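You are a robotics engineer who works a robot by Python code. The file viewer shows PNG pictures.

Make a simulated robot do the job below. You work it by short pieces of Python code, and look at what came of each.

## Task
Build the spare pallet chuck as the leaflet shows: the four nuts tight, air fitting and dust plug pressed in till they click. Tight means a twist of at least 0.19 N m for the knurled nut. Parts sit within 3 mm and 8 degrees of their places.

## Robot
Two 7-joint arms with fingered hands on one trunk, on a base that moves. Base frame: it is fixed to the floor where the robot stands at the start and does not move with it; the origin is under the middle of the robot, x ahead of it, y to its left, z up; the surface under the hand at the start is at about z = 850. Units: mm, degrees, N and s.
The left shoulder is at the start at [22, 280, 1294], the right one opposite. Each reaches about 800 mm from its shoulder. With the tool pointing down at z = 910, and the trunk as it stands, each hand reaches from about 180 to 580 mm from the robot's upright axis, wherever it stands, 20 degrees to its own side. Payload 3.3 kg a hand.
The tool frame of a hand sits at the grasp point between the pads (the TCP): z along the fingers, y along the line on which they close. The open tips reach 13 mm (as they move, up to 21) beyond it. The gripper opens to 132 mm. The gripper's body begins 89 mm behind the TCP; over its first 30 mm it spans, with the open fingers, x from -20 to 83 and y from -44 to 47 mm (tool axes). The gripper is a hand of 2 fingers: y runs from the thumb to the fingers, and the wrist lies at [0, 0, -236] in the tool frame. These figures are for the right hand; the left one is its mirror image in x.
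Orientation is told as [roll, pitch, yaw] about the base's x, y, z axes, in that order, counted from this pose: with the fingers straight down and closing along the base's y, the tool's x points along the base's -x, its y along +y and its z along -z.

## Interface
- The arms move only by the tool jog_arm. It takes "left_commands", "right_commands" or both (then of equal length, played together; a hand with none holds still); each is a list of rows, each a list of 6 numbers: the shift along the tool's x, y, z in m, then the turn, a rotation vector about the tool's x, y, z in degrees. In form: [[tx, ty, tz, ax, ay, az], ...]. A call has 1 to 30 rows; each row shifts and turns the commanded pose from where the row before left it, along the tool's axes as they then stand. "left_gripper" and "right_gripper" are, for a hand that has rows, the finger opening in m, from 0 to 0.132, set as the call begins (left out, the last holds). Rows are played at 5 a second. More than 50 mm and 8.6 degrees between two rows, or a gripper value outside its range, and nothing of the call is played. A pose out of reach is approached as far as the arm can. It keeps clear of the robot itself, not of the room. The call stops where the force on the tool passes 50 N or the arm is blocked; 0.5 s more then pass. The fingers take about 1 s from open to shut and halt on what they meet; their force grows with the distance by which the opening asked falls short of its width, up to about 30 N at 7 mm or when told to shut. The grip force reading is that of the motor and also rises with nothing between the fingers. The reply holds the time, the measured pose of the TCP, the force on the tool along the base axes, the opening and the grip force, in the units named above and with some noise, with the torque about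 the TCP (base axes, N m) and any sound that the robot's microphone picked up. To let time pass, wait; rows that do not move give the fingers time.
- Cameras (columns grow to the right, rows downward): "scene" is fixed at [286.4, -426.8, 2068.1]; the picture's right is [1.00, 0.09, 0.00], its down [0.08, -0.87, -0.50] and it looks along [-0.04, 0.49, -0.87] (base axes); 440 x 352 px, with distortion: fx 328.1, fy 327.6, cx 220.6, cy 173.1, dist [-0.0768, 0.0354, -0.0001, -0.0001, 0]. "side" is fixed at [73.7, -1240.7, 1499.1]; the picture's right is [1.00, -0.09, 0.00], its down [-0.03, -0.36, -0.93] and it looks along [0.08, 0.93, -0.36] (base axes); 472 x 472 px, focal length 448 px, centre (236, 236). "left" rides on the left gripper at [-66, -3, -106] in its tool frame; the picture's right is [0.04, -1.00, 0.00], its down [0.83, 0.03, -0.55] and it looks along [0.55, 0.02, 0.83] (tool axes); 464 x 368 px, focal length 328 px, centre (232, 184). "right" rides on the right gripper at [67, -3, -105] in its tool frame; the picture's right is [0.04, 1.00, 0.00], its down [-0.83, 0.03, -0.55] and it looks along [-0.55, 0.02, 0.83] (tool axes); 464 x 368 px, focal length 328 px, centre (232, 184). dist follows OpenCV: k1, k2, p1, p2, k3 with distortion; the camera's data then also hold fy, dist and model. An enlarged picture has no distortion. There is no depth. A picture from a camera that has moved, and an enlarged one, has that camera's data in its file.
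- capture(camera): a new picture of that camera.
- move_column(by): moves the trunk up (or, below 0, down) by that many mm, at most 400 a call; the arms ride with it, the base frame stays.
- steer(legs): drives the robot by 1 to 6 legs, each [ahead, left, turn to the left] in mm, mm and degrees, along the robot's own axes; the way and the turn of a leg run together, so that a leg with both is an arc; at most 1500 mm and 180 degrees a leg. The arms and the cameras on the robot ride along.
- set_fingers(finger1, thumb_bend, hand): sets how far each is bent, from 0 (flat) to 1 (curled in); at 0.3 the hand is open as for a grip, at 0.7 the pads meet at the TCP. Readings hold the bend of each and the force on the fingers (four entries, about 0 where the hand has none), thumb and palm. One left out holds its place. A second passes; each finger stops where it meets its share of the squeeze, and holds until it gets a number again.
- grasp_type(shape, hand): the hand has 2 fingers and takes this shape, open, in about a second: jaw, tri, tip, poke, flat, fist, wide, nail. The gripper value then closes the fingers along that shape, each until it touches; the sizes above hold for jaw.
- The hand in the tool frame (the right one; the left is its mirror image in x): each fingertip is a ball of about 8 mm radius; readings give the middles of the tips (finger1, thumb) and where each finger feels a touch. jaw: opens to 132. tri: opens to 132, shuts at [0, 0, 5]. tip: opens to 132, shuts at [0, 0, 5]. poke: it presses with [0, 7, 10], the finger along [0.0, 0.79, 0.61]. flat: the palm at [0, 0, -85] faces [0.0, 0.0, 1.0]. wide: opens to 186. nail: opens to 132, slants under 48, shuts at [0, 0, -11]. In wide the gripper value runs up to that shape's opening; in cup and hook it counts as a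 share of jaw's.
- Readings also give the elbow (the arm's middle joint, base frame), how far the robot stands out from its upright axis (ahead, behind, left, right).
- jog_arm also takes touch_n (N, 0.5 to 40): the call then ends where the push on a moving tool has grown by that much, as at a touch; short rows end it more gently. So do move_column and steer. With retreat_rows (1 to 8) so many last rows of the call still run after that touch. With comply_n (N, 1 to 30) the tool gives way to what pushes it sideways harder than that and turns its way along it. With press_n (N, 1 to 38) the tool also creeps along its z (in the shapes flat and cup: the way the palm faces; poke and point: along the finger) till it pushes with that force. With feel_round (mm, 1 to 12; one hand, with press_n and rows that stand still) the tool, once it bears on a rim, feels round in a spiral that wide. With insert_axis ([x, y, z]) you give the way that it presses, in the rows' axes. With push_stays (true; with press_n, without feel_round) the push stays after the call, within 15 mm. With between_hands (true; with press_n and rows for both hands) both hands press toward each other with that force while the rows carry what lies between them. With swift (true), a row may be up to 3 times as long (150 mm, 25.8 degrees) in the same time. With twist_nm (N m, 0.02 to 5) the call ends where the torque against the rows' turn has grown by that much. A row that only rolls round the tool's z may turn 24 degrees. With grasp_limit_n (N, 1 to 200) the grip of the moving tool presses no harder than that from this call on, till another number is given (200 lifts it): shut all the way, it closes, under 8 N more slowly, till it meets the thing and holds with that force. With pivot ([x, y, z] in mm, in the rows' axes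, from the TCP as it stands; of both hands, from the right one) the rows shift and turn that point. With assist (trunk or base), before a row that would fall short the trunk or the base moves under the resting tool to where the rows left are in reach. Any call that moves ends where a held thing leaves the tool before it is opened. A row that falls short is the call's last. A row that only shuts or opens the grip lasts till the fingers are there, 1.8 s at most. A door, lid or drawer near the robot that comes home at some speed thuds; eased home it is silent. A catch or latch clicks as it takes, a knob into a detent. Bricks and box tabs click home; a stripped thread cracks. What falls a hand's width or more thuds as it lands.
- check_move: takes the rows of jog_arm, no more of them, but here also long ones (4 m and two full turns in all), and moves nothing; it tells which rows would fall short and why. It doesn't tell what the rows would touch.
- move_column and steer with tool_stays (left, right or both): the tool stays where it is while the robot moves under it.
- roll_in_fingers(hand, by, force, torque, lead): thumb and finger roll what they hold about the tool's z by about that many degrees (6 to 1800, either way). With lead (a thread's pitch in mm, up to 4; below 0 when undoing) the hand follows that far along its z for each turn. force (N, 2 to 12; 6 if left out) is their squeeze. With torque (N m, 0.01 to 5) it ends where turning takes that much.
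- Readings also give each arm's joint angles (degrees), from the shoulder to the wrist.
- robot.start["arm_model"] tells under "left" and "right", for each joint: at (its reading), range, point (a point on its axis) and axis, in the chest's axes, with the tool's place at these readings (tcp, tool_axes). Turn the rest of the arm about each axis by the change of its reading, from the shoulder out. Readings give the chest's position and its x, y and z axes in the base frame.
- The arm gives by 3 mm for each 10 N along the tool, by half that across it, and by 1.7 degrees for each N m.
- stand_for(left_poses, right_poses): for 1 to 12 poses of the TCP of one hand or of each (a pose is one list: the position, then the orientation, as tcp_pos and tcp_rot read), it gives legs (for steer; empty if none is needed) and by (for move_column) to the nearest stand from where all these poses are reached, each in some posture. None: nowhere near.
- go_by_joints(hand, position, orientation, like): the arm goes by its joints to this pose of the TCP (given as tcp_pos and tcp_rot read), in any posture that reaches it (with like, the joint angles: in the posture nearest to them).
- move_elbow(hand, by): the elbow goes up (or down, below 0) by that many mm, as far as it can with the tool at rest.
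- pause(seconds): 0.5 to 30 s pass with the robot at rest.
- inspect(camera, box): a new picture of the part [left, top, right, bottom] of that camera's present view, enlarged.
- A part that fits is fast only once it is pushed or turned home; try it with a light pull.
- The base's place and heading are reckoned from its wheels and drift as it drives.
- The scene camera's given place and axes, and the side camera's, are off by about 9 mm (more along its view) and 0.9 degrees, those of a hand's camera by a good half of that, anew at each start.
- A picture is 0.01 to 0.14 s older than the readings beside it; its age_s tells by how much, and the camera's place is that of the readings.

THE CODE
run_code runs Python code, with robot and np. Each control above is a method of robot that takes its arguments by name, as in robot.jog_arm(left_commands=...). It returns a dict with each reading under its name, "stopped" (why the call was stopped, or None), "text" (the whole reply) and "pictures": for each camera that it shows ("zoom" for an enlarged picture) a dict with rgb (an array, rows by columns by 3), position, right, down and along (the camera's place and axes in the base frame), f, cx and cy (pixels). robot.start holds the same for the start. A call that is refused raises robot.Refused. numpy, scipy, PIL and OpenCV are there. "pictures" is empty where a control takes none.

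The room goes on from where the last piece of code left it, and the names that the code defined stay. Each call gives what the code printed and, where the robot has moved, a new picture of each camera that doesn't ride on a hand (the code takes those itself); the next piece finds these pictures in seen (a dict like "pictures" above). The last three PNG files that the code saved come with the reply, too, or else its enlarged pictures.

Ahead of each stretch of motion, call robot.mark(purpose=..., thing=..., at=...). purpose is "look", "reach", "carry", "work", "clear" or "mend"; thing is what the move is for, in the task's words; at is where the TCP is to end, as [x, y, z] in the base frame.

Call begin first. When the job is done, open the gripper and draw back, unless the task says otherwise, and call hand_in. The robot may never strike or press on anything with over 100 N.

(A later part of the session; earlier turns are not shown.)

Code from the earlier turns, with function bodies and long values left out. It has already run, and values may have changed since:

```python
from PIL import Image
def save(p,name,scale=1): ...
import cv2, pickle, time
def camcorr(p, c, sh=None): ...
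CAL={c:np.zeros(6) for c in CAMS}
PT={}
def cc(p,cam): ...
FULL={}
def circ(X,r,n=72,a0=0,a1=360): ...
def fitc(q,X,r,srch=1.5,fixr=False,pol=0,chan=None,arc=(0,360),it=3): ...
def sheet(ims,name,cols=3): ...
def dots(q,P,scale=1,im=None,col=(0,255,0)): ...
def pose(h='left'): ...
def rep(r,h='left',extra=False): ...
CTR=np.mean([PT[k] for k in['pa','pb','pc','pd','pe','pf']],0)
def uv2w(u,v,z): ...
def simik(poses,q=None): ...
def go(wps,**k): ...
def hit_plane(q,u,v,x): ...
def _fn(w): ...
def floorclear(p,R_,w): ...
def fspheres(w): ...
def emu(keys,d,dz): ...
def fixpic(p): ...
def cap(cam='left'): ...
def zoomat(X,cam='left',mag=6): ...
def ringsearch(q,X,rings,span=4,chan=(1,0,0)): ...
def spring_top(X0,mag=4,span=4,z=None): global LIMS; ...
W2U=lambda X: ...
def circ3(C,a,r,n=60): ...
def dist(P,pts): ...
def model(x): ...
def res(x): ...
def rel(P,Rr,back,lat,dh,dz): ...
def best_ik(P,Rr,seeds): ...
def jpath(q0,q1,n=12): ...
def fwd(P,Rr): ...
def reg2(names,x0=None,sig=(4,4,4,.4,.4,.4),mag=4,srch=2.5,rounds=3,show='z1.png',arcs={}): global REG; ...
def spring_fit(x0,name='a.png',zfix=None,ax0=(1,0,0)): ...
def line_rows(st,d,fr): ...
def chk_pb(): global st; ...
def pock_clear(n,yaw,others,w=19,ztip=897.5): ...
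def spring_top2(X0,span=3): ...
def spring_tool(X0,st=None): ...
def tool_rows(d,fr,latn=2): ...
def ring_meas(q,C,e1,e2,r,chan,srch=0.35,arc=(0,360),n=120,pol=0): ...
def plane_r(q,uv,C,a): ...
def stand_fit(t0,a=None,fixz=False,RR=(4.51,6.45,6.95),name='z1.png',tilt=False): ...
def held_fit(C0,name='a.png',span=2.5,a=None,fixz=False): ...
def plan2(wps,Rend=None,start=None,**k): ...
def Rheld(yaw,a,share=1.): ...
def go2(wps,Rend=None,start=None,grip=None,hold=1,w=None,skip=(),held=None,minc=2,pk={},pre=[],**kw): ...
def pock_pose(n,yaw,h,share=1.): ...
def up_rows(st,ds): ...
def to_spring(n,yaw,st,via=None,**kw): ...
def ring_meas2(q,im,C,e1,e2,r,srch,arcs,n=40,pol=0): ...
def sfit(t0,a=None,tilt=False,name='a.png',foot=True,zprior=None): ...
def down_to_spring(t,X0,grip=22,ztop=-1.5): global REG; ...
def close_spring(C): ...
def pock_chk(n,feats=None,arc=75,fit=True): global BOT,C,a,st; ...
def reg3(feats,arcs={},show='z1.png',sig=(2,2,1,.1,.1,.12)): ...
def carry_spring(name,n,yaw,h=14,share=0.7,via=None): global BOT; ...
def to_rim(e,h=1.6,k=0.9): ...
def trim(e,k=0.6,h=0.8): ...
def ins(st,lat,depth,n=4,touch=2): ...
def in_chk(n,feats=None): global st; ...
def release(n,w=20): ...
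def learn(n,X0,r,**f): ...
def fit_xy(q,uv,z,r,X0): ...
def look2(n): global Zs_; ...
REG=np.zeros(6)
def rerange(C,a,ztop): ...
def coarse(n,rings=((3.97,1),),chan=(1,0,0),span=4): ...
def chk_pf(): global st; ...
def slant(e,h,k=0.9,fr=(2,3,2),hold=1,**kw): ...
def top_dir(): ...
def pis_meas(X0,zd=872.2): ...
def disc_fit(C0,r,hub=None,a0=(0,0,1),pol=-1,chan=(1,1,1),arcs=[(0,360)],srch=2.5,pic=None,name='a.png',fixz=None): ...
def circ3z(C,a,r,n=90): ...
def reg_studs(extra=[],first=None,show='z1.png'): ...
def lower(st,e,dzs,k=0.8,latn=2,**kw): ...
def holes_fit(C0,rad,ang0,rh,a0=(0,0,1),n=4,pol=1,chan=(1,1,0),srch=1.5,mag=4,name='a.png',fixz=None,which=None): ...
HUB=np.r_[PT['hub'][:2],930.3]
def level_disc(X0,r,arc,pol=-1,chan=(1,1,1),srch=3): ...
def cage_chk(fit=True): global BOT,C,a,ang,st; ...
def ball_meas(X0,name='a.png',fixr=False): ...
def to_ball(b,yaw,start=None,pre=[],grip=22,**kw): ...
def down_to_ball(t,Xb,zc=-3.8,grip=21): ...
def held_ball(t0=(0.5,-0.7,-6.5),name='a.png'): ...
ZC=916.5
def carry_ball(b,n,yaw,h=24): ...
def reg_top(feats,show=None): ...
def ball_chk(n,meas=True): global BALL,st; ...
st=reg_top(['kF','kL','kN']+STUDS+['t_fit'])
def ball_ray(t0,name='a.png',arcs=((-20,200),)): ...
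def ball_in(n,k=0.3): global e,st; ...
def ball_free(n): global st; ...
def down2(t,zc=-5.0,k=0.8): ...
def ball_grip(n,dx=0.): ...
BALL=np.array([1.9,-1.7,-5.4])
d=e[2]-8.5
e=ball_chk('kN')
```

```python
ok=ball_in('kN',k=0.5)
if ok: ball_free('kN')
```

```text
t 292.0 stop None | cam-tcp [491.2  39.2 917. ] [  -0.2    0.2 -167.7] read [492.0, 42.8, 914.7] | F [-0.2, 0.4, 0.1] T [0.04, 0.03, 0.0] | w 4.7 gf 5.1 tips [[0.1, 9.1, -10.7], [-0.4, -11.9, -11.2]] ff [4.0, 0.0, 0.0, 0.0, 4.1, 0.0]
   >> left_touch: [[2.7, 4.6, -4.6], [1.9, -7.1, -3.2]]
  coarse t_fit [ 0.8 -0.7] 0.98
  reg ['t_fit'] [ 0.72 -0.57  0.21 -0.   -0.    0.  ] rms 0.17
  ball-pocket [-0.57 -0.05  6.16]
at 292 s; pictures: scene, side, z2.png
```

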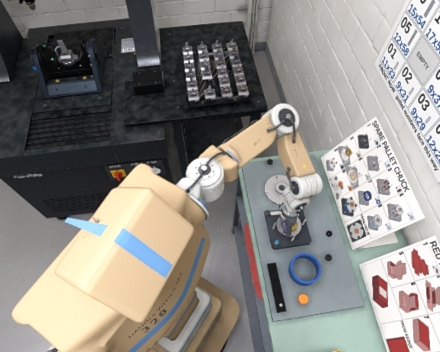

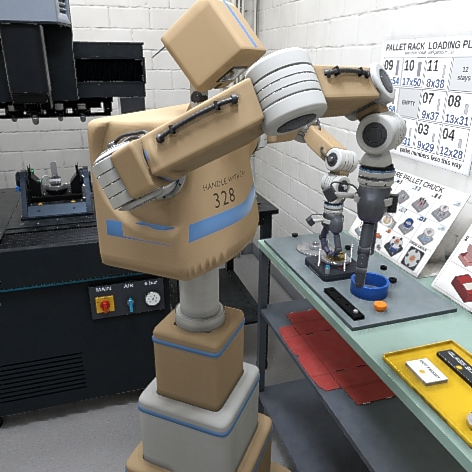

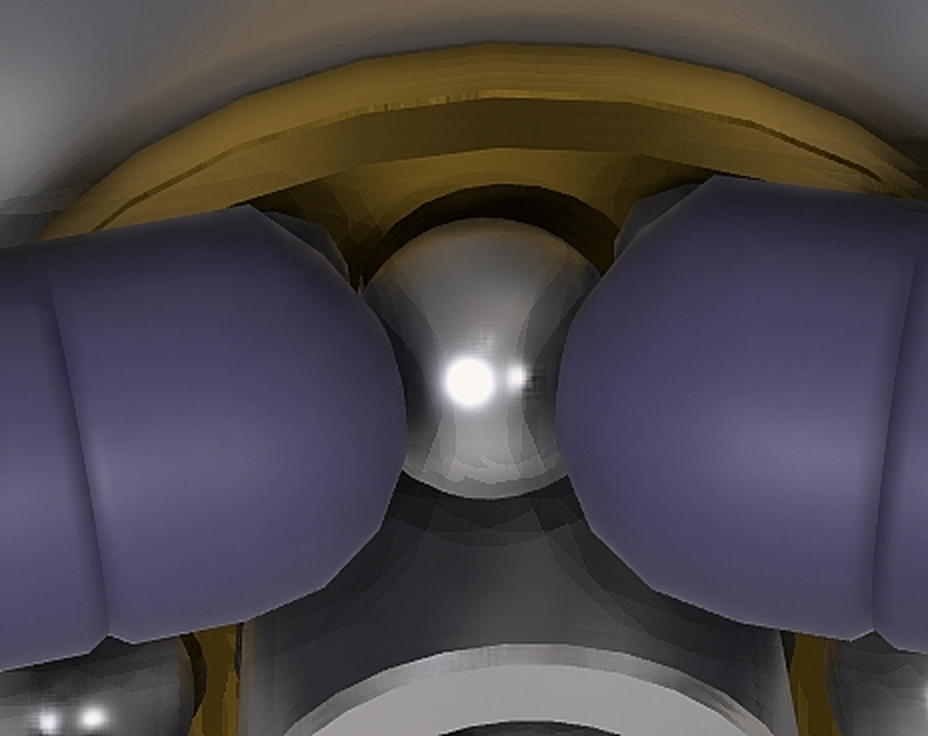

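```python
r=lower(st,e,[1.0,0.8,0],k=0,touch_n=2)
save(zoomat(pose()[0]+pose()[1]@BALL,'left',4),'z2.png',2)
ball_free('kN')
```

```text
t 292.8 stop None | cam-tcp [491.8  39.  914.7] [  -0.1    0.3 -167.8] read [491.0, 41.7, 912.2] | F [0.1, 0.7, 0.4] T [0.01, -0.02, -0.03] | w 4.7 gf 5.0 tips [[0.1, 9.1, -10.7], [-0.4, -11.9, -11.2]] ff [4.1, 0.0, 0.0, 0.1, 4.1, 0.0]
   >> left_touch: [[1.7, 4.5, -4.0], [2.4, -7.3, -3.7]]
t 295.3 stop None | cam-tcp [491.1  39.5 934.1] [  -0.2    0.3 -167.7] read [491.1, 40.5, 931.7] | F [-0.4, 0.9, 0.2] T [-0.01, 0.04, 0.0] | w 19.1 gf 0.1 tips [[0.1, 18.0, -8.7], [-0.1, -18.6, -10.7]] ff [0.0, 0.0, 0.0, 0.1, 0.0, 0.0]
  coarse t_fit [-0.3 -0.7] 0.98
  reg ['sN', 'sF', 't_fit'] [ 0.07 -1.22 -1.49  0.   -0.11 -0.1 ] rms 0.79
at 295 s; pictures: scene, side, z2.png, a.png
```

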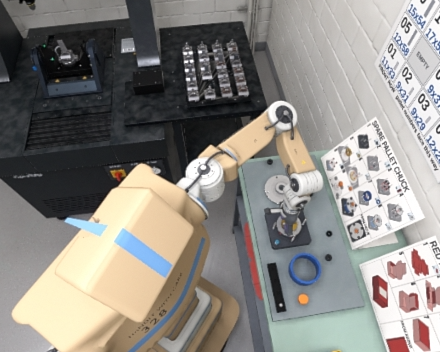

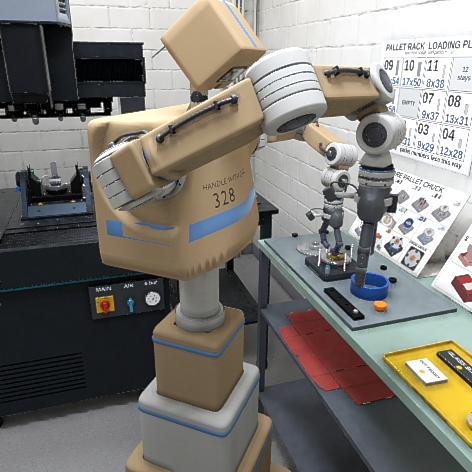

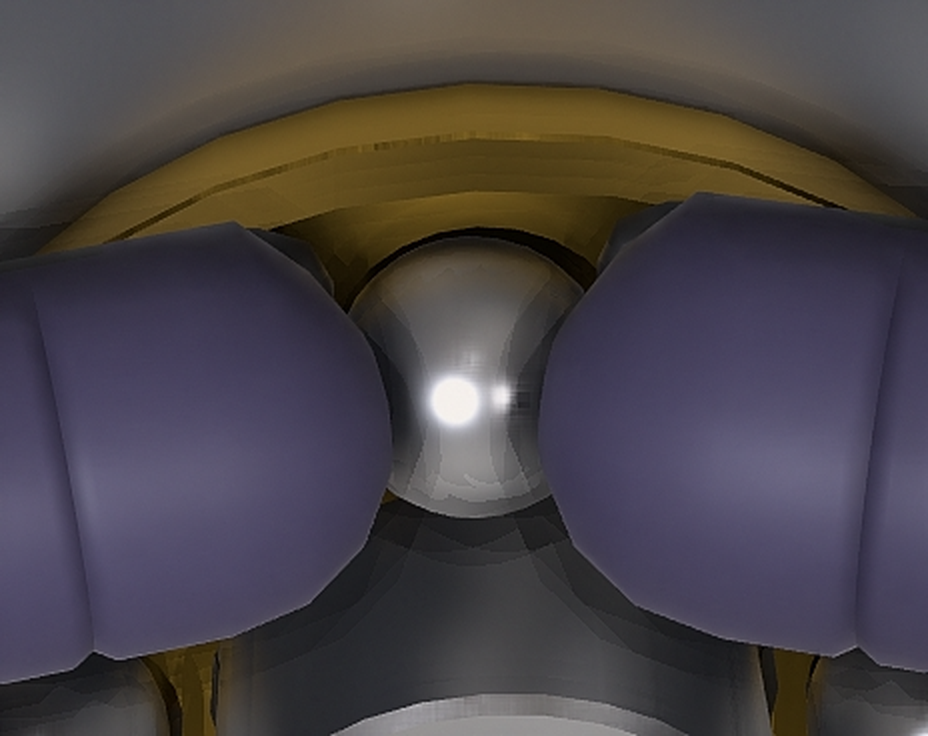

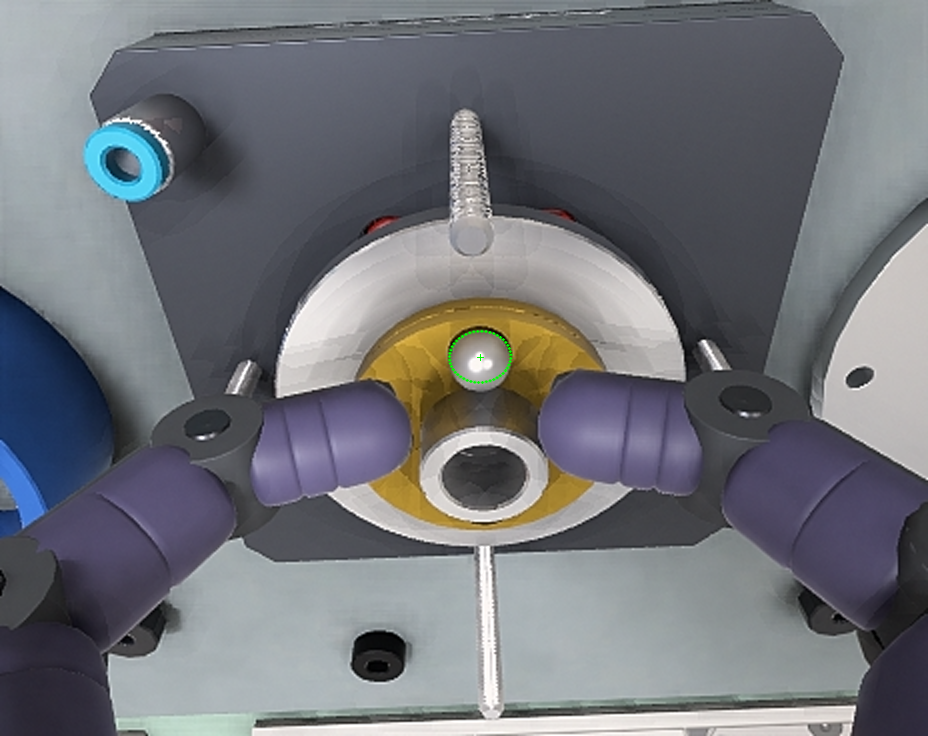

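```python
r=to_ball('b4',142,start=st,pre=up_rows(st,[12]))
tz,ts,Xb=ball_meas(PT['b4'])
f,Xs=ball_ray(ts,'z1.png')
```

```text
t 298.5 stop None | cam-tcp [ 487.7 -241.   888.3] [  0.2  -0.1 142.1] read [488.0, -240.5, 885.5] | F [0.5, -0.3, 1.1] T [0.03, 0.04, -0.03] | w 20.7 gf 0.1 tips [[-0.2, 19.6, -9.3], [-0.1, -18.6, -10.7]] ff [0.0, 0.1, 0.0, 0.0, 0.1, 0.0]
   rows 14 clear (14.0, 'pis', 0) err [2.  1.1 2.3] q [85.5, 22.5, -114.9, 95.2, -63.7, -6.9, 61.4]
  ball at its height [-1.41 -0.43  9.85] by size [-2.46 -0.44  8.19] r 6.07 e 0.018
  ball at z=-7 [-12.08  -0.51  -7.  ] by size [-2.38 -0.44  8.31]
at 298 s; pictures: scene, side, a.png, z1.png
```

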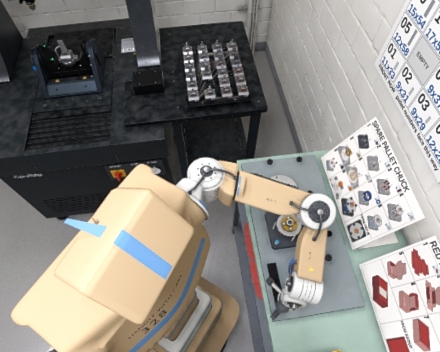

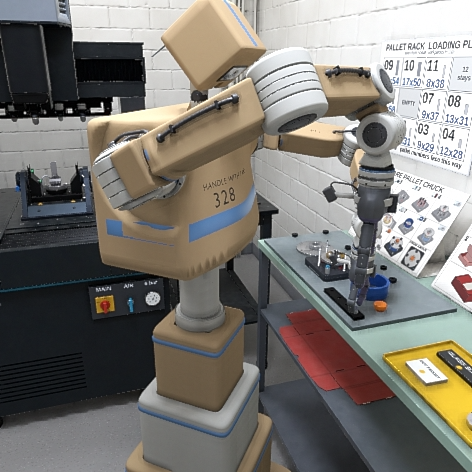

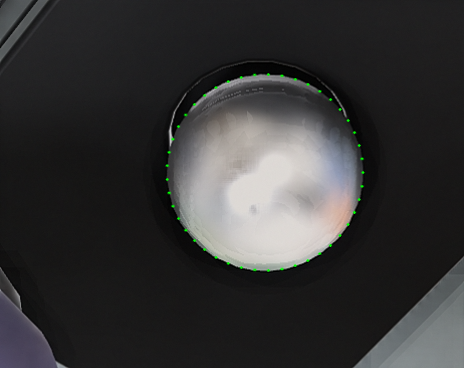

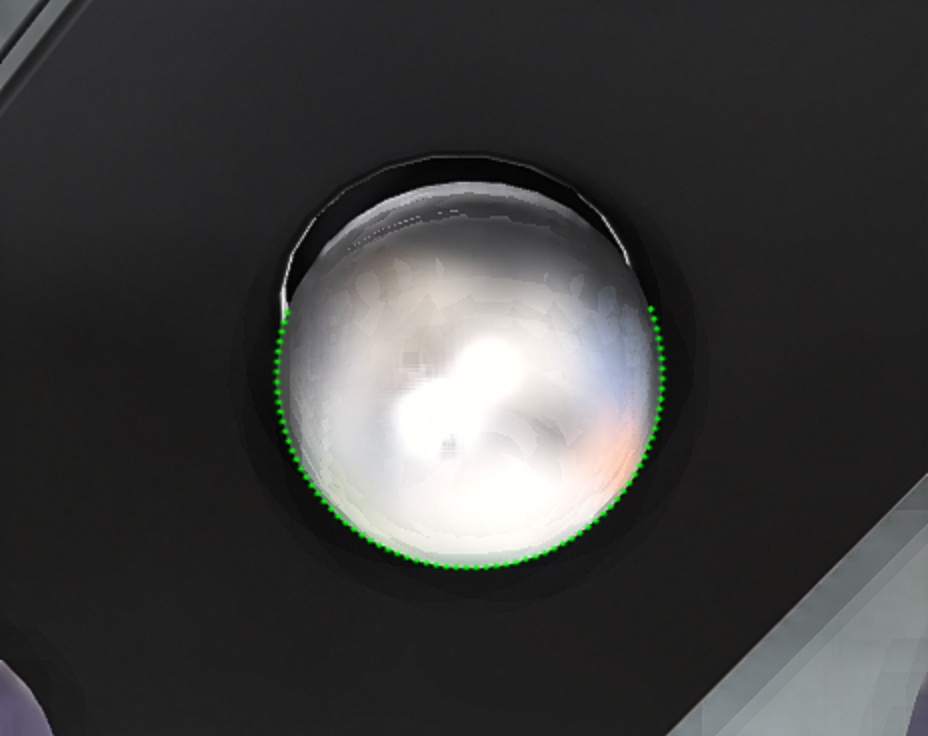

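```python
f,Xs=down2(0.5*(Xs+ts),zc=-4.5,k=0.55)
```

```text
t 299.8 stop None | cam-tcp [ 485.4 -239.6  874.6] [  0.2  -0.1 142.4] read [485.8, -237.1, 871.6] | F [-0.4, -0.2, 0.6] T [-0.03, -0.04, 0.0] | w 20.6 gf 0.1 tips [[-0.4, 17.9, -10.2], [0.4, -19.9, -10.8]] ff [0.0, 0.1, 0.1, 0.1, 0.0, 0.1]
  ball at z=-7 [-0.48  0.57 -7.  ] by size [ 0.8   0.6  -5.33]
at 300 s; pictures: scene, side, a.png
```

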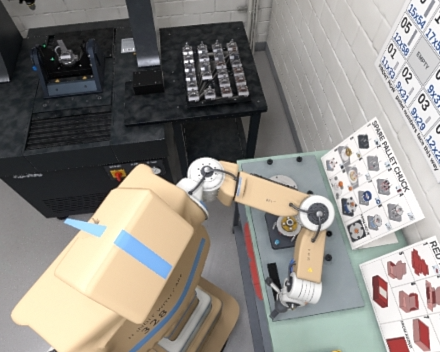

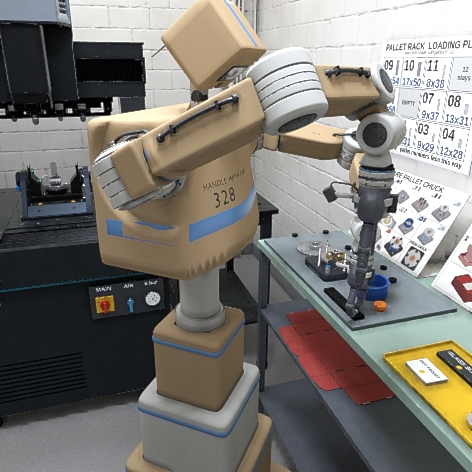

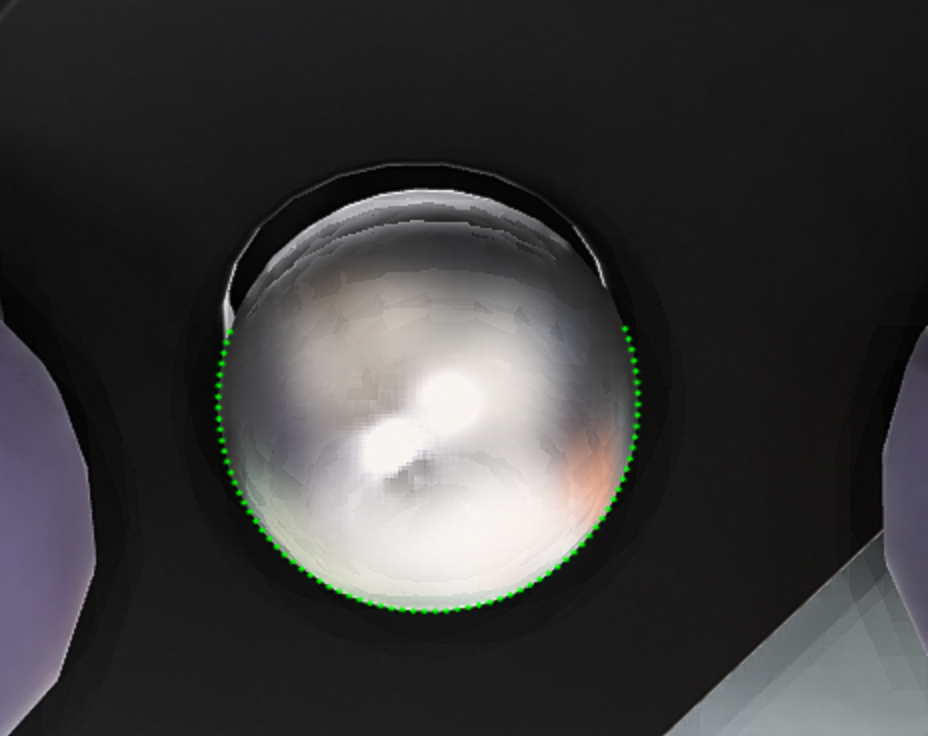

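```python
r=rep(robot.jog_arm(left_commands=tool_rows([0.1,0.6,1.6],[1],1)+[[0.]*6]*5,press_n=3))
f,Xs=ball_ray((0.5,0,-7),'z2.png')
x=f(-7)[0]
if abs(x-0.5)<0.8 and r.get('left_mean force',[0,0,3])[2]>1.5: Xx,Xs=ball_grip('kF',0.4*(x-0.5))
```

```text
t 301.2 stop None | cam-tcp [ 486.7 -237.5  871.8] [  0.2   0.  142.5] read [487.9, -237.3, 869.9] | F [-0.1, 0.0, 3.2] T [0.04, -0.02, 0.02] | w 21.3 gf 0.2 tips [[-0.3, 17.8, -11.1], [-1.0, -18.6, -11.9]] ff [1.4, 0.0, 0.0, 0.1, 1.9, 0.0]
   >> left_mean force: [0.63, 0.39, 3.25]
   >> left_touch: [[0.4, 15.3, -2.7], [0.2, -19.5, -3.6]]
  ball at z=-7 [ 0.51  1.45 -7.  ] by size [ 0.36  1.45 -7.2 ]
t 302.5 stop None | cam-tcp [ 486.6 -237.5  871.8] [  0.2  -0.  142.4] read [487.8, -237.3, 869.9] | F [0.4, 0.1, 3.1] T [-0.01, -0.04, -0.01] | w 9.1 gf 5.0 tips [[1.0, 13.3, -10.6], [0.6, -10.5, -11.8]] ff [2.3, 0.1, 0.0, 0.0, 2.7, 0.0]
   >> left_mean force: [-0.08, 0.1, 3.35]
   >> left_touch: [[-0.5, 8.8, -6.0], [0.2, -8.3, -5.8]]
t 304.1 stop None | cam-tcp [ 485.4 -240.7  871.9] [  0.1  -0.  142.3] read [486.8, -238.1, 870.4] | F [-0.5, -0.1, 1.7] T [0.01, 0.0, -0.03] | w 6.9 gf 4.9 tips [[-0.3, 10.9, -11.6], [0.4, -12.3, -12.5]] ff [4.1, 0.1, 0.0, 0.1, 3.2, 0.1]
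   >> left_mean force: [-0.69, -0.33, 0.99]
   >> left_touch: [[-0.1, 5.2, -7.3], [0.0, -6.0, -9.1]]
  held ball: on pinch plane [ 0.5  -0.93 -6.54] by size [-0.17 -0.93 -7.4 ]
t 305.6 stop None | cam-tcp [ 486.2 -239.2  881.3] [  0.2  -0.1 142.2] read [488.2, -238.6, 876.8] | F [0.2, 0.0, 0.4] T [0.01, -0.02, -0.02] | w 6.2 gf 5.4 tips [[0.1, 10.0, -11.8], [-0.3, -11.9, -11.4]] ff [3.5, 0.0, 0.0, 0.1, 3.5, 0.0]
   >> left_mean force: [0.43, 0.13, 0.0]
   >> left_touch: [[-1.3, 4.6, -5.2], [-0.1, -6.3, -4.1]]
  held ball: on pinch plane [ 0.5  -1.25 -5.5 ] by size [ 0.14 -1.25 -5.96]
at 306 s; pictures: scene, side, z2.png, z1.png, a.png
```

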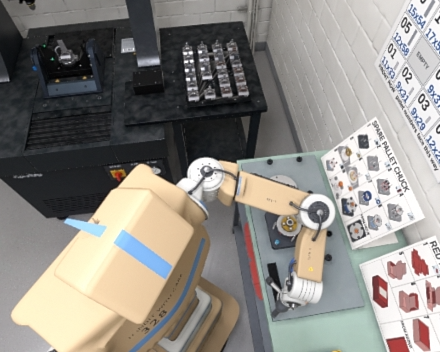

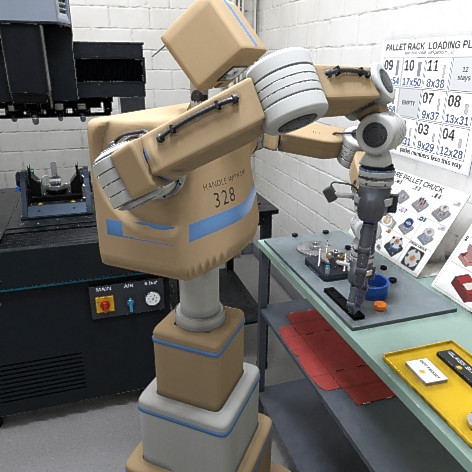

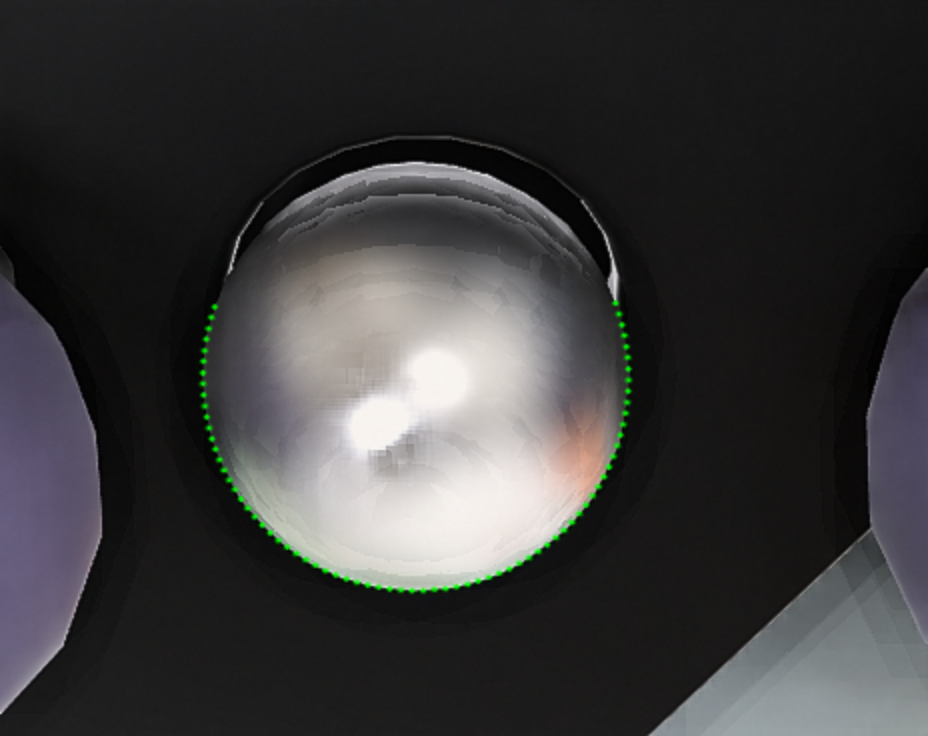

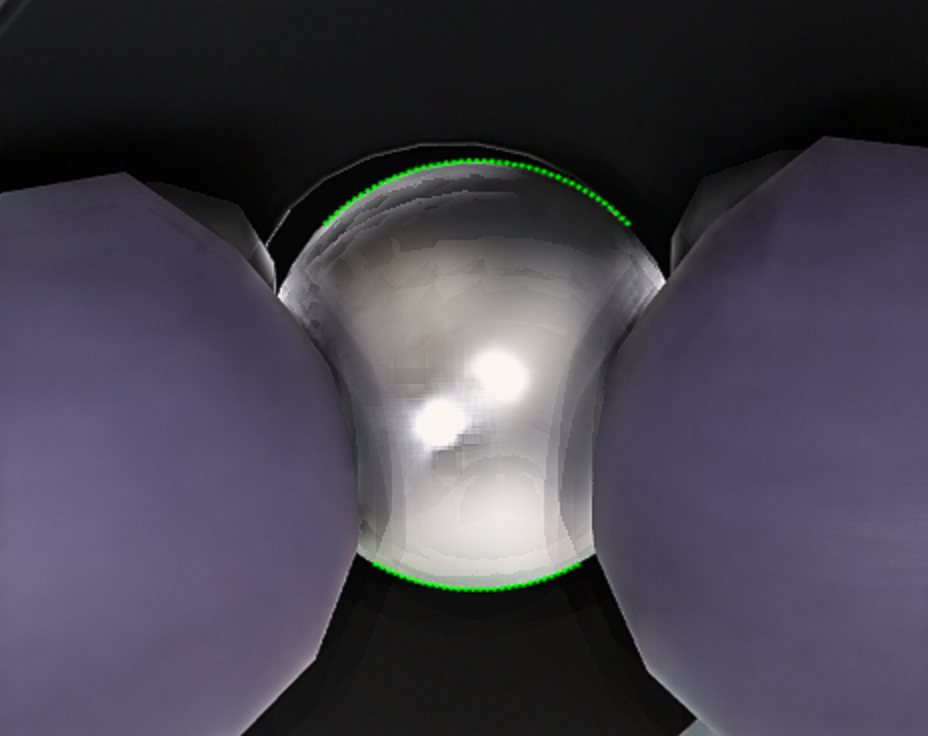

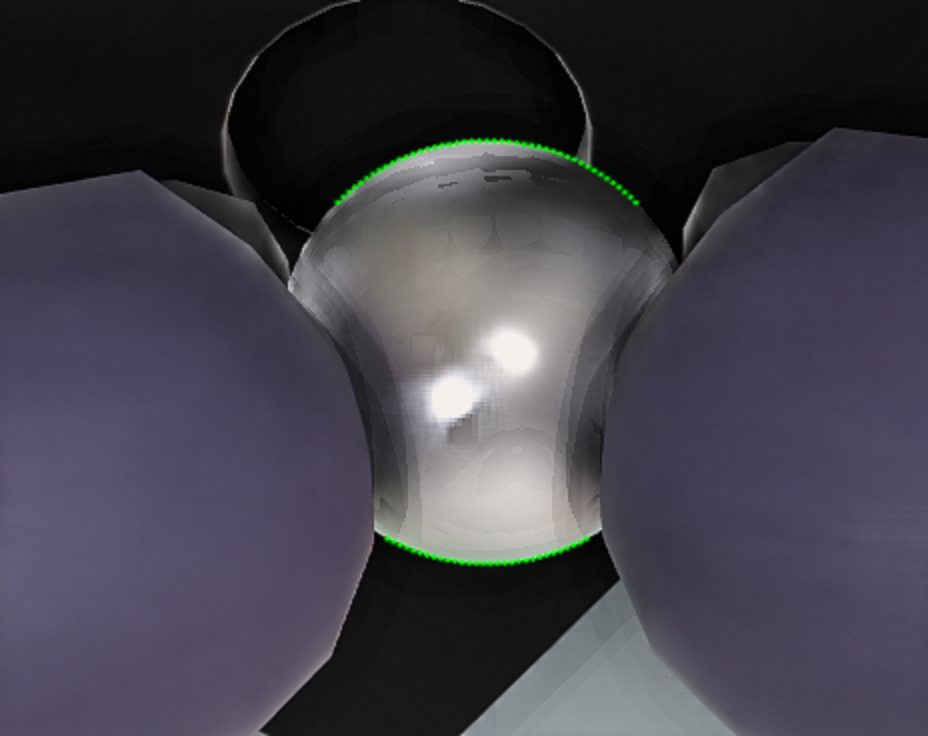

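```python
BALL=np.array([0.1,-1.25,-5.9])
r=carry_ball('b4','kF',192.45)
e=ball_chk('kF')
```

```text
t 309.6 stop None | cam-tcp [534.3  48.  934.3] [  -0.     0.2 -167.7] read [535.8, 49.7, 931.8] | F [0.7, 0.1, 0.8] T [-0.01, 0.0, -0.01] | w 6.2 gf 4.9 tips [[0.1, 10.0, -11.8], [-0.3, -11.9, -11.4]] ff [3.5, 0.0, 0.0, 0.0, 3.7, 0.0]
   >> left_touch: [[-0.8, 5.3, -4.9], [0.1, -6.0, -4.9]]
   rows 18 clear (4.8, 'pis', 16) err [-1.4 -0.6 -0.3] q [93.8, 78.5, -115.5, 109.6, -68.9, -7.0, 69.2]
  held ball: on pinch plane [ 0.5  -1.27 -5.68] by size [ 0.31 -1.27 -5.93]
  coarse sR [0.6 0.3] 1.0
  reg ['kF', 'sL', 'sF', 'sR'] [ 1.43 -0.16 -0.9   0.06 -0.   -0.14] rms 0.73
  ball-pocket [ 0.05 -0.83 22.84] tool [ -0.04   0.79 -22.85]
at 310 s; pictures: scene, side, z2.png, a.png
```

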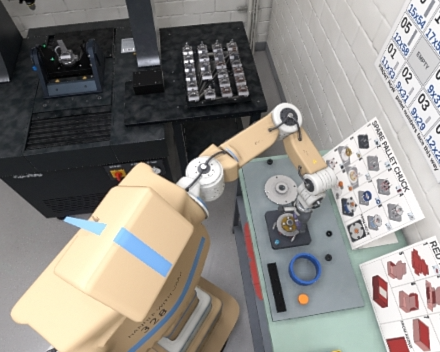

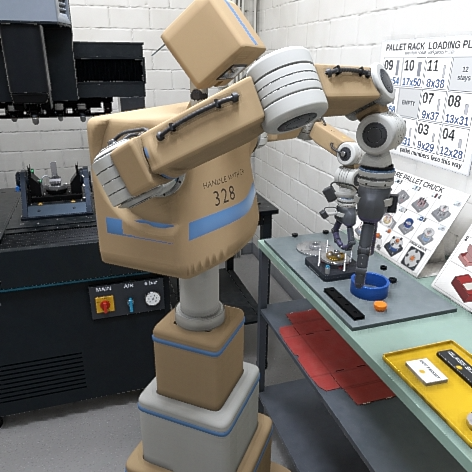

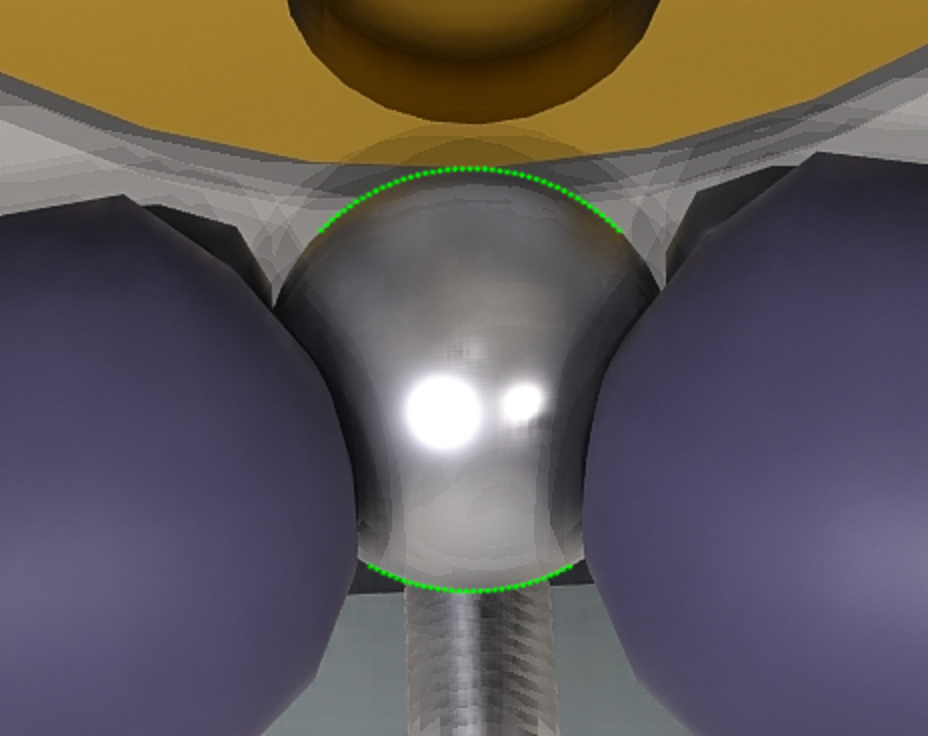

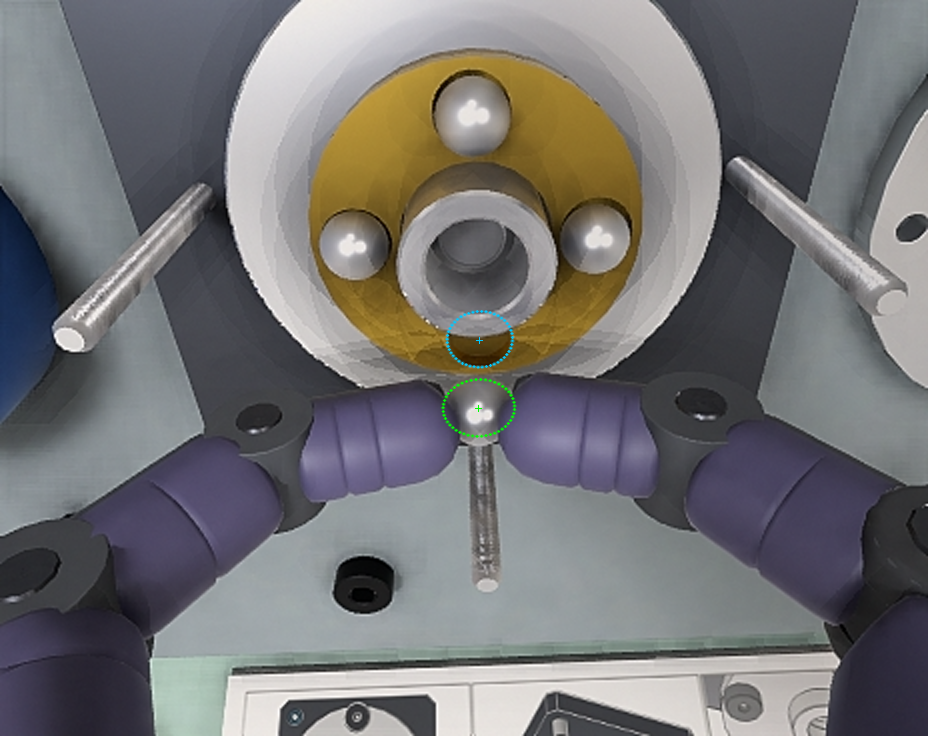

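```python
BALL=np.array([0.25,-1.27,-5.9])
r=slant(e,8.3,0.3,fr=(2,3,2,1))
e=ball_chk('kF',meas=False)
save(zoomat(st[0]+st[1]@BALL,'left',4),'z2.png',2)
```

```text
t 310.7 stop None | cam-tcp [534.6  47.2 919.7] [  -0.1    0.1 -167.7] read [536.7, 50.3, 916.3] | F [-0.3, 0.0, 0.3] T [-0.02, 0.03, 0.0] | w 6.2 gf 5.1 tips [[0.1, 10.0, -11.8], [-0.3, -11.9, -11.4]] ff [3.5, 0.1, 0.0, 0.1, 3.6, 0.1]
   >> left_touch: [[-0.8, 4.8, -5.0], [-0.3, -5.8, -4.6]]
  coarse sR [0.3 0.5] 1.0
  reg ['sR'] [ 0.32  0.47 -0.01  0.   -0.    0.  ] rms 0.10
  ball-pocket [-0.69 -0.97  9.13] tool [-0.86  0.78 -9.14]
at 311 s; pictures: scene, side, a.png, z2.png
```

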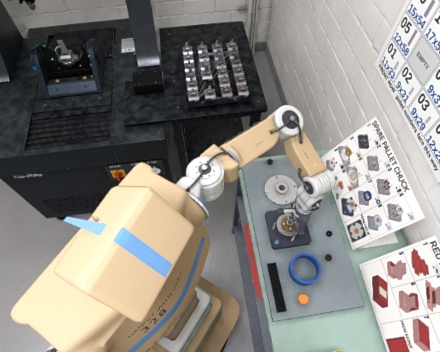

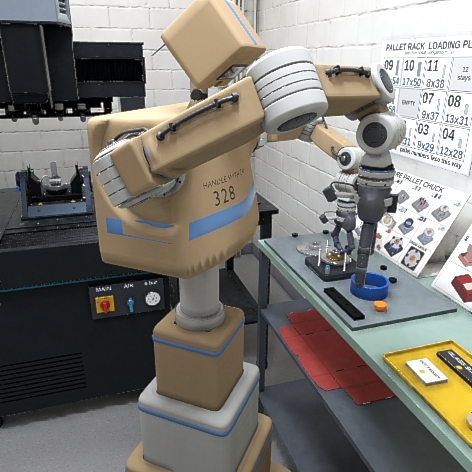

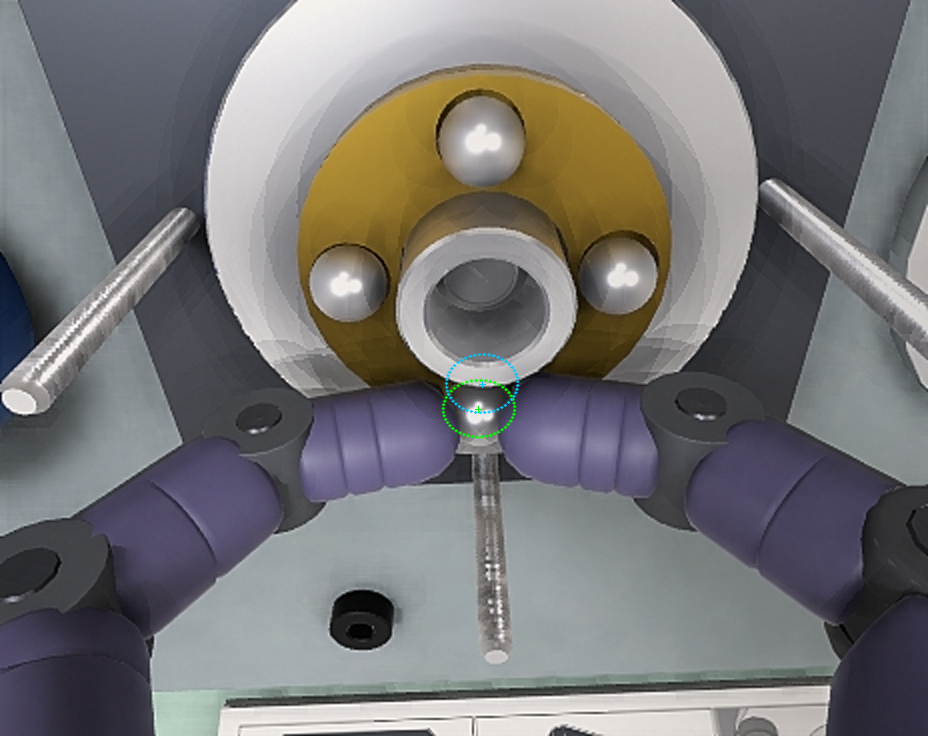

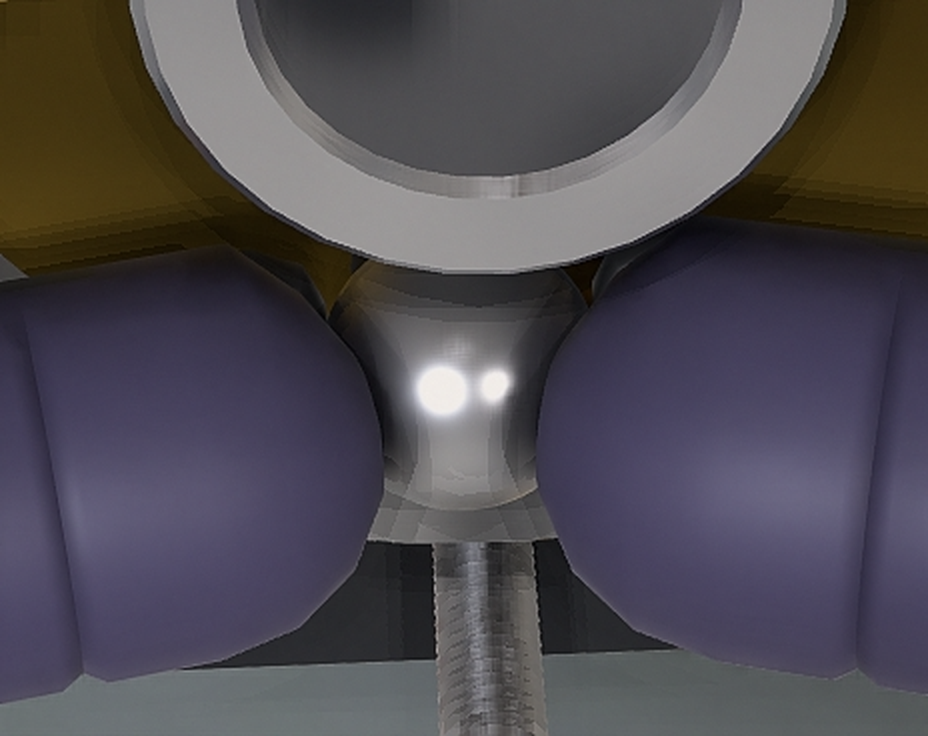

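```python
def hub_meas(name='z1.png'):
    X0=np.r_[HUB[:2],930.3];z=zoomat(X0,'left',3.5);q=cc(z,'left')
    X,r_,e_=fitc(q,X0,12.4,srch=1.6,pol=-1,it=5)
    Xi,ri,ei=fitc(q,X,8.6,srch=1.0,it=5,pol=1)
    Image.fromarray(cv2.resize(dots(q,np.vstack([circ(X,r_,60),circ(Xi,ri,40)])),None,fx=2,fy=2)).save(name);print('  hub',X.round(2),'r %.2f e %.3f'%(r_,e_),Xi.round(2),'ri %.2f e %.3f'%(ri,ei));return X,r_
X,r_=hub_meas()
p,R_=pose()
for dz in (0,-0.5,-1):
    o=cc(FULL['left'],'left')['position'];Xh=o+(X-o)*(930.3-dz-o[2])/(X[2]-o[2])
    e_=p+R_@BALL-(Xh+np.r_[PT['kF'][:2]-HUB[:2],ZC-930.3]);print(dz,(r_*(Xh[2]-o[2])/(X[2]-o[2])).round(2),e_.round(2))
print(PT['kF'][:2]-HUB[:2])
```

```text
hub [513.6   45.48 930.3 ] r 13.00 e 0.037 [513.64  45.48 930.3 ] ri 8.51 e 0.011
0 13.0 [ 0.01 -1.32  9.15]
-0.5 12.92 [ 0.28 -1.25  8.65]
-1 12.84 [ 0.55 -1.18  8.15]
[20.91078917  4.27788896]
at 311 s; pictures: z1.png
```

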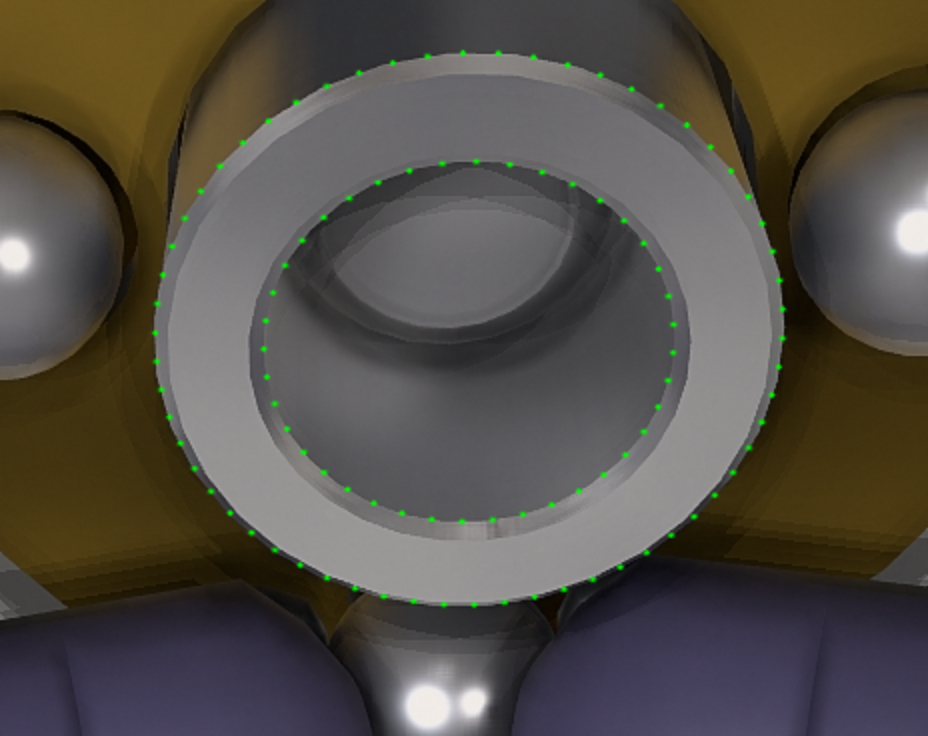

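```python
e=np.array([0.0,-1.2,8.7])
r=lower(st,e,[1.9,1.6,1.2,0],k=0.55,latn=3,touch_n=2)
X,r_=hub_meas();p,R_=pose();o=cc(FULL['left'],'left')['position'];Xh=o+(X-o)*12.96/r_
e=p+R_@BALL-(Xh+np.r_[PT['kF'][:2]-HUB[:2],ZC-930.0]);print(e.round(2))
st=(np.r_[PT['kF'][:2],ZC]+e-R_@BALL,R_)
save(zoomat(p+R_@BALL,'left',4),'z2.png',2)
if np.hypot(*e[:2])<1.4 and e[2]<5.3 and r['stopped'] is None: ball_free('kF')
```

```text
t 311.7 stop None | cam-tcp [535.7  47.9 915.6] [  -0.2    0.1 -167.7] read [537.0, 50.8, 912.1] | F [-0.7, 0.3, 0.9] T [-0.04, 0.0, -0.02] | w 6.2 gf 5.0 tips [[0.1, 10.0, -11.8], [-0.3, -11.9, -11.4]] ff [3.5, 0.0, 0.1, 0.0, 3.9, 0.0]
   >> left_touch: [[-0.7, 4.9, -4.5], [-0.3, -6.9, -5.0]]
  hub [514.53  45.45 930.3 ] r 13.03 e 0.067 [514.64  45.46 930.3 ] ri 8.57 e 0.011
[ 0.49 -0.48  4.29]
t 314.5 stop None | cam-tcp [534.8  47.3 933.8] [  -0.1    0.3 -167.7] read [536.0, 50.8, 932.8] | F [0.3, 0.3, 0.8] T [0.0, 0.0, 0.01] | w 19.5 gf 0.1 tips [[-0.7, 18.0, -10.7], [-0.3, -19.8, -11.1]] ff [0.0, 0.0, 0.0, 0.0, 0.0, 0.1]
  coarse sR [1.3 0.3] 1.0
  reg ['sL', 'sF', 'sR'] [ 1.24  0.29  0.05  0.03 -0.01 -0.02] rms 0.55
at 315 s; pictures: scene, side, z1.png, z2.png, a.png
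```

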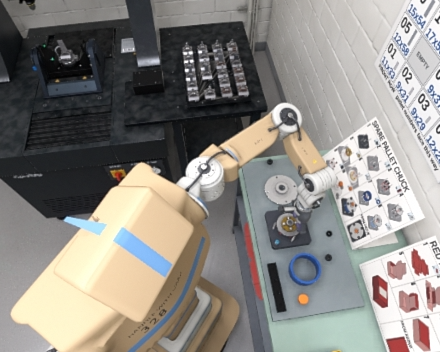

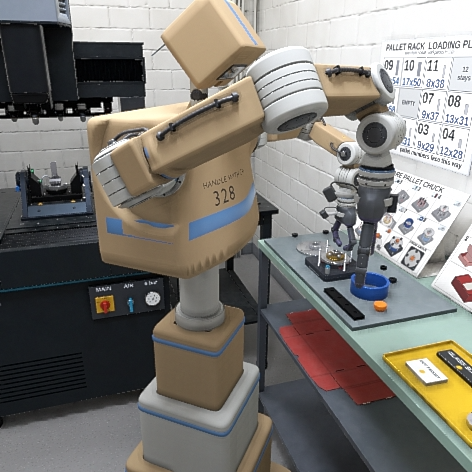

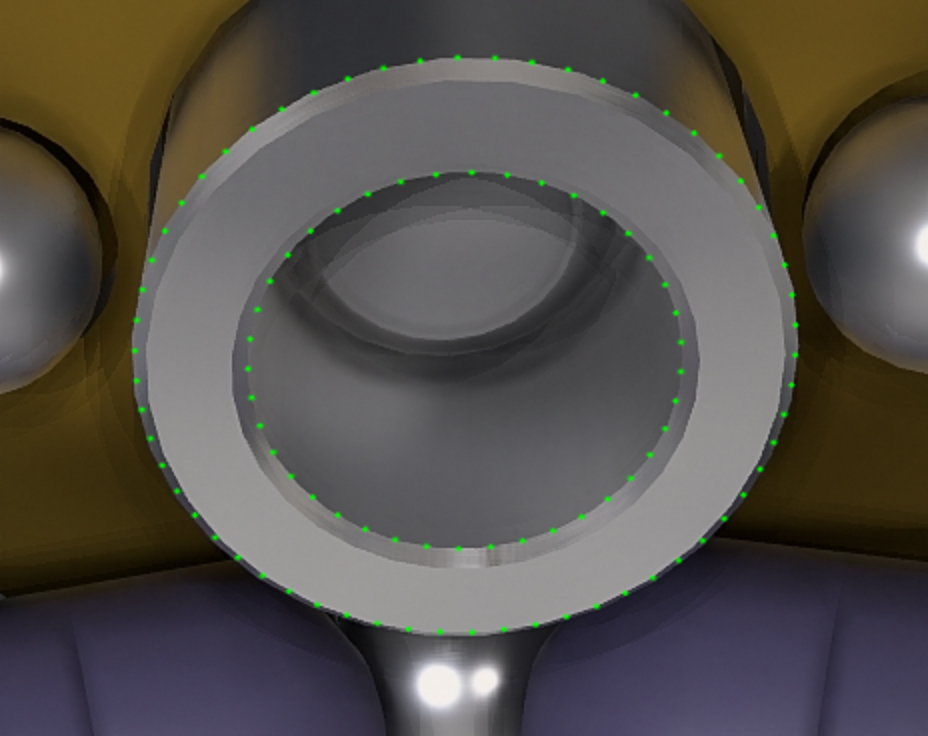

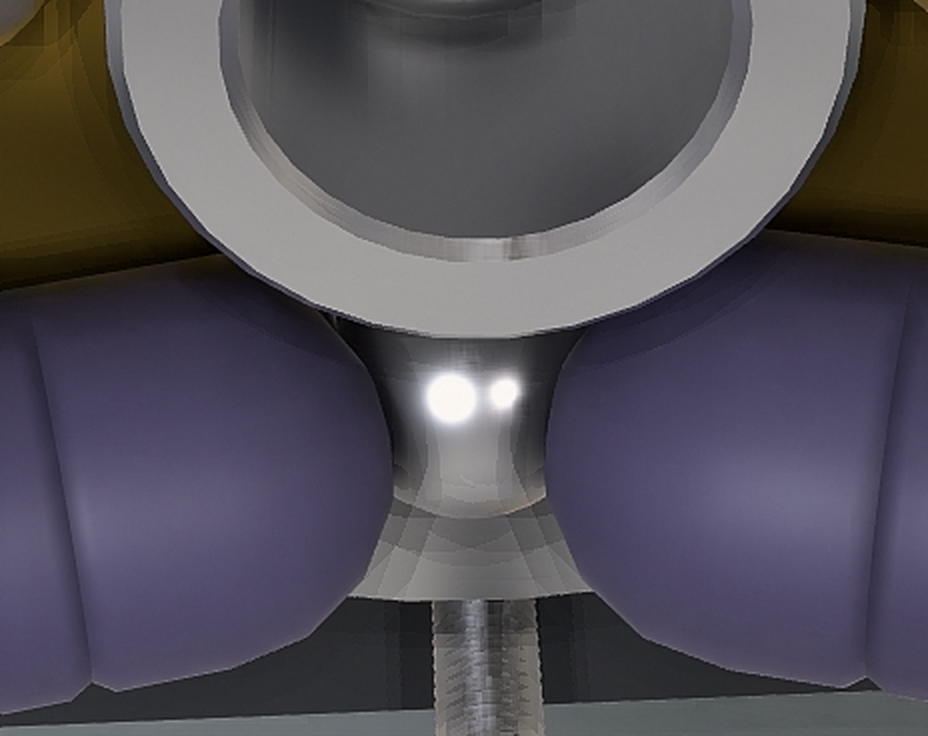

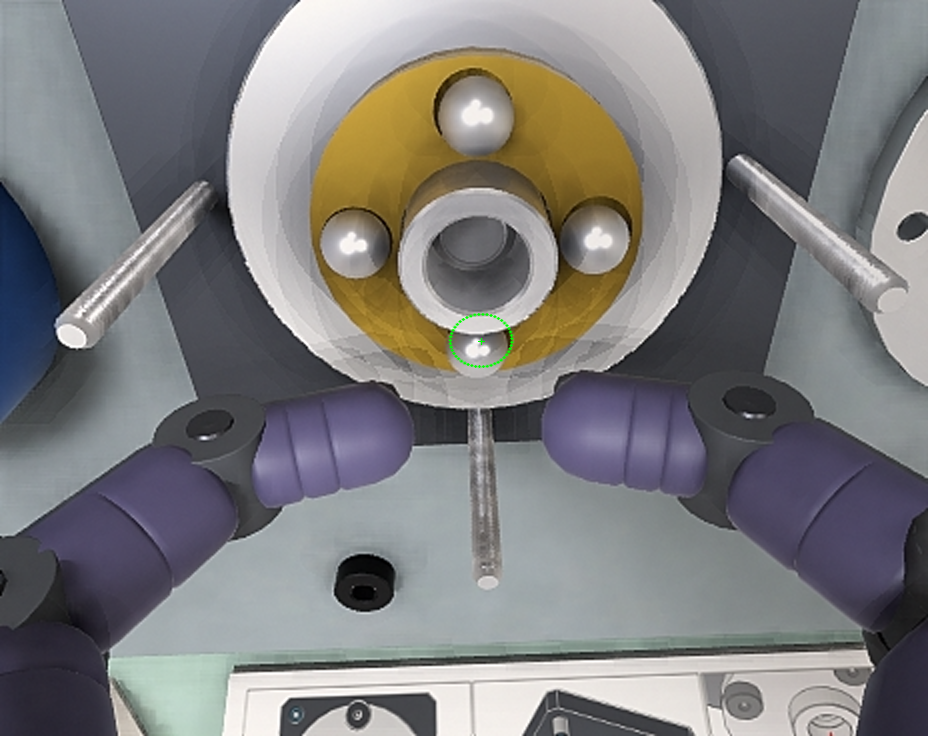

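```python
ims=[]
for n in ('kN','kL','kR','kF'):
    X0=np.r_[PT[n][:2],ZC+2.5];z=zoomat(X0,'left',6);q=camcorr(z,CAL['left'],REG)
    ims.append(dots(q,circ(PT[n],6.4,40)))
sheet(ims,'a.png',2)
q=camcorr(FULL['left'],CAL['left'],REG)
for zt in (908.2,907.5):
    X,r_,e_=fitc(q,np.r_[HUB[:2],zt],46,srch=1.5,pol=-1,arc=(-110,130),it=5);print(zt,X.round(2),round(r_,2),round(e_,3))
X0=np.r_[HUB[:2],929.8];q2=camcorr(zoomat(X0,'left',3.5),CAL['left'],REG);print(fitc(q2,X0,12.9,srch=1.0,pol=-1,it=5),CTR)
cap('side');save(zoomat(np.r_[CTR[:2],915],'side',6),'z2.png',2)
```

```text
908.2 [514.64  45.08 908.2 ] 45.87 0.078
907.5 [514.9   45.15 907.5 ] 46.14 0.079
(array([514.75436904,  45.07265875, 929.8       ]), np.float64(12.934951288976663), 0.02266175481106037) [515.33966219  44.66340004 886.28564626]
at 315 s; pictures: a.png, z2.png
```

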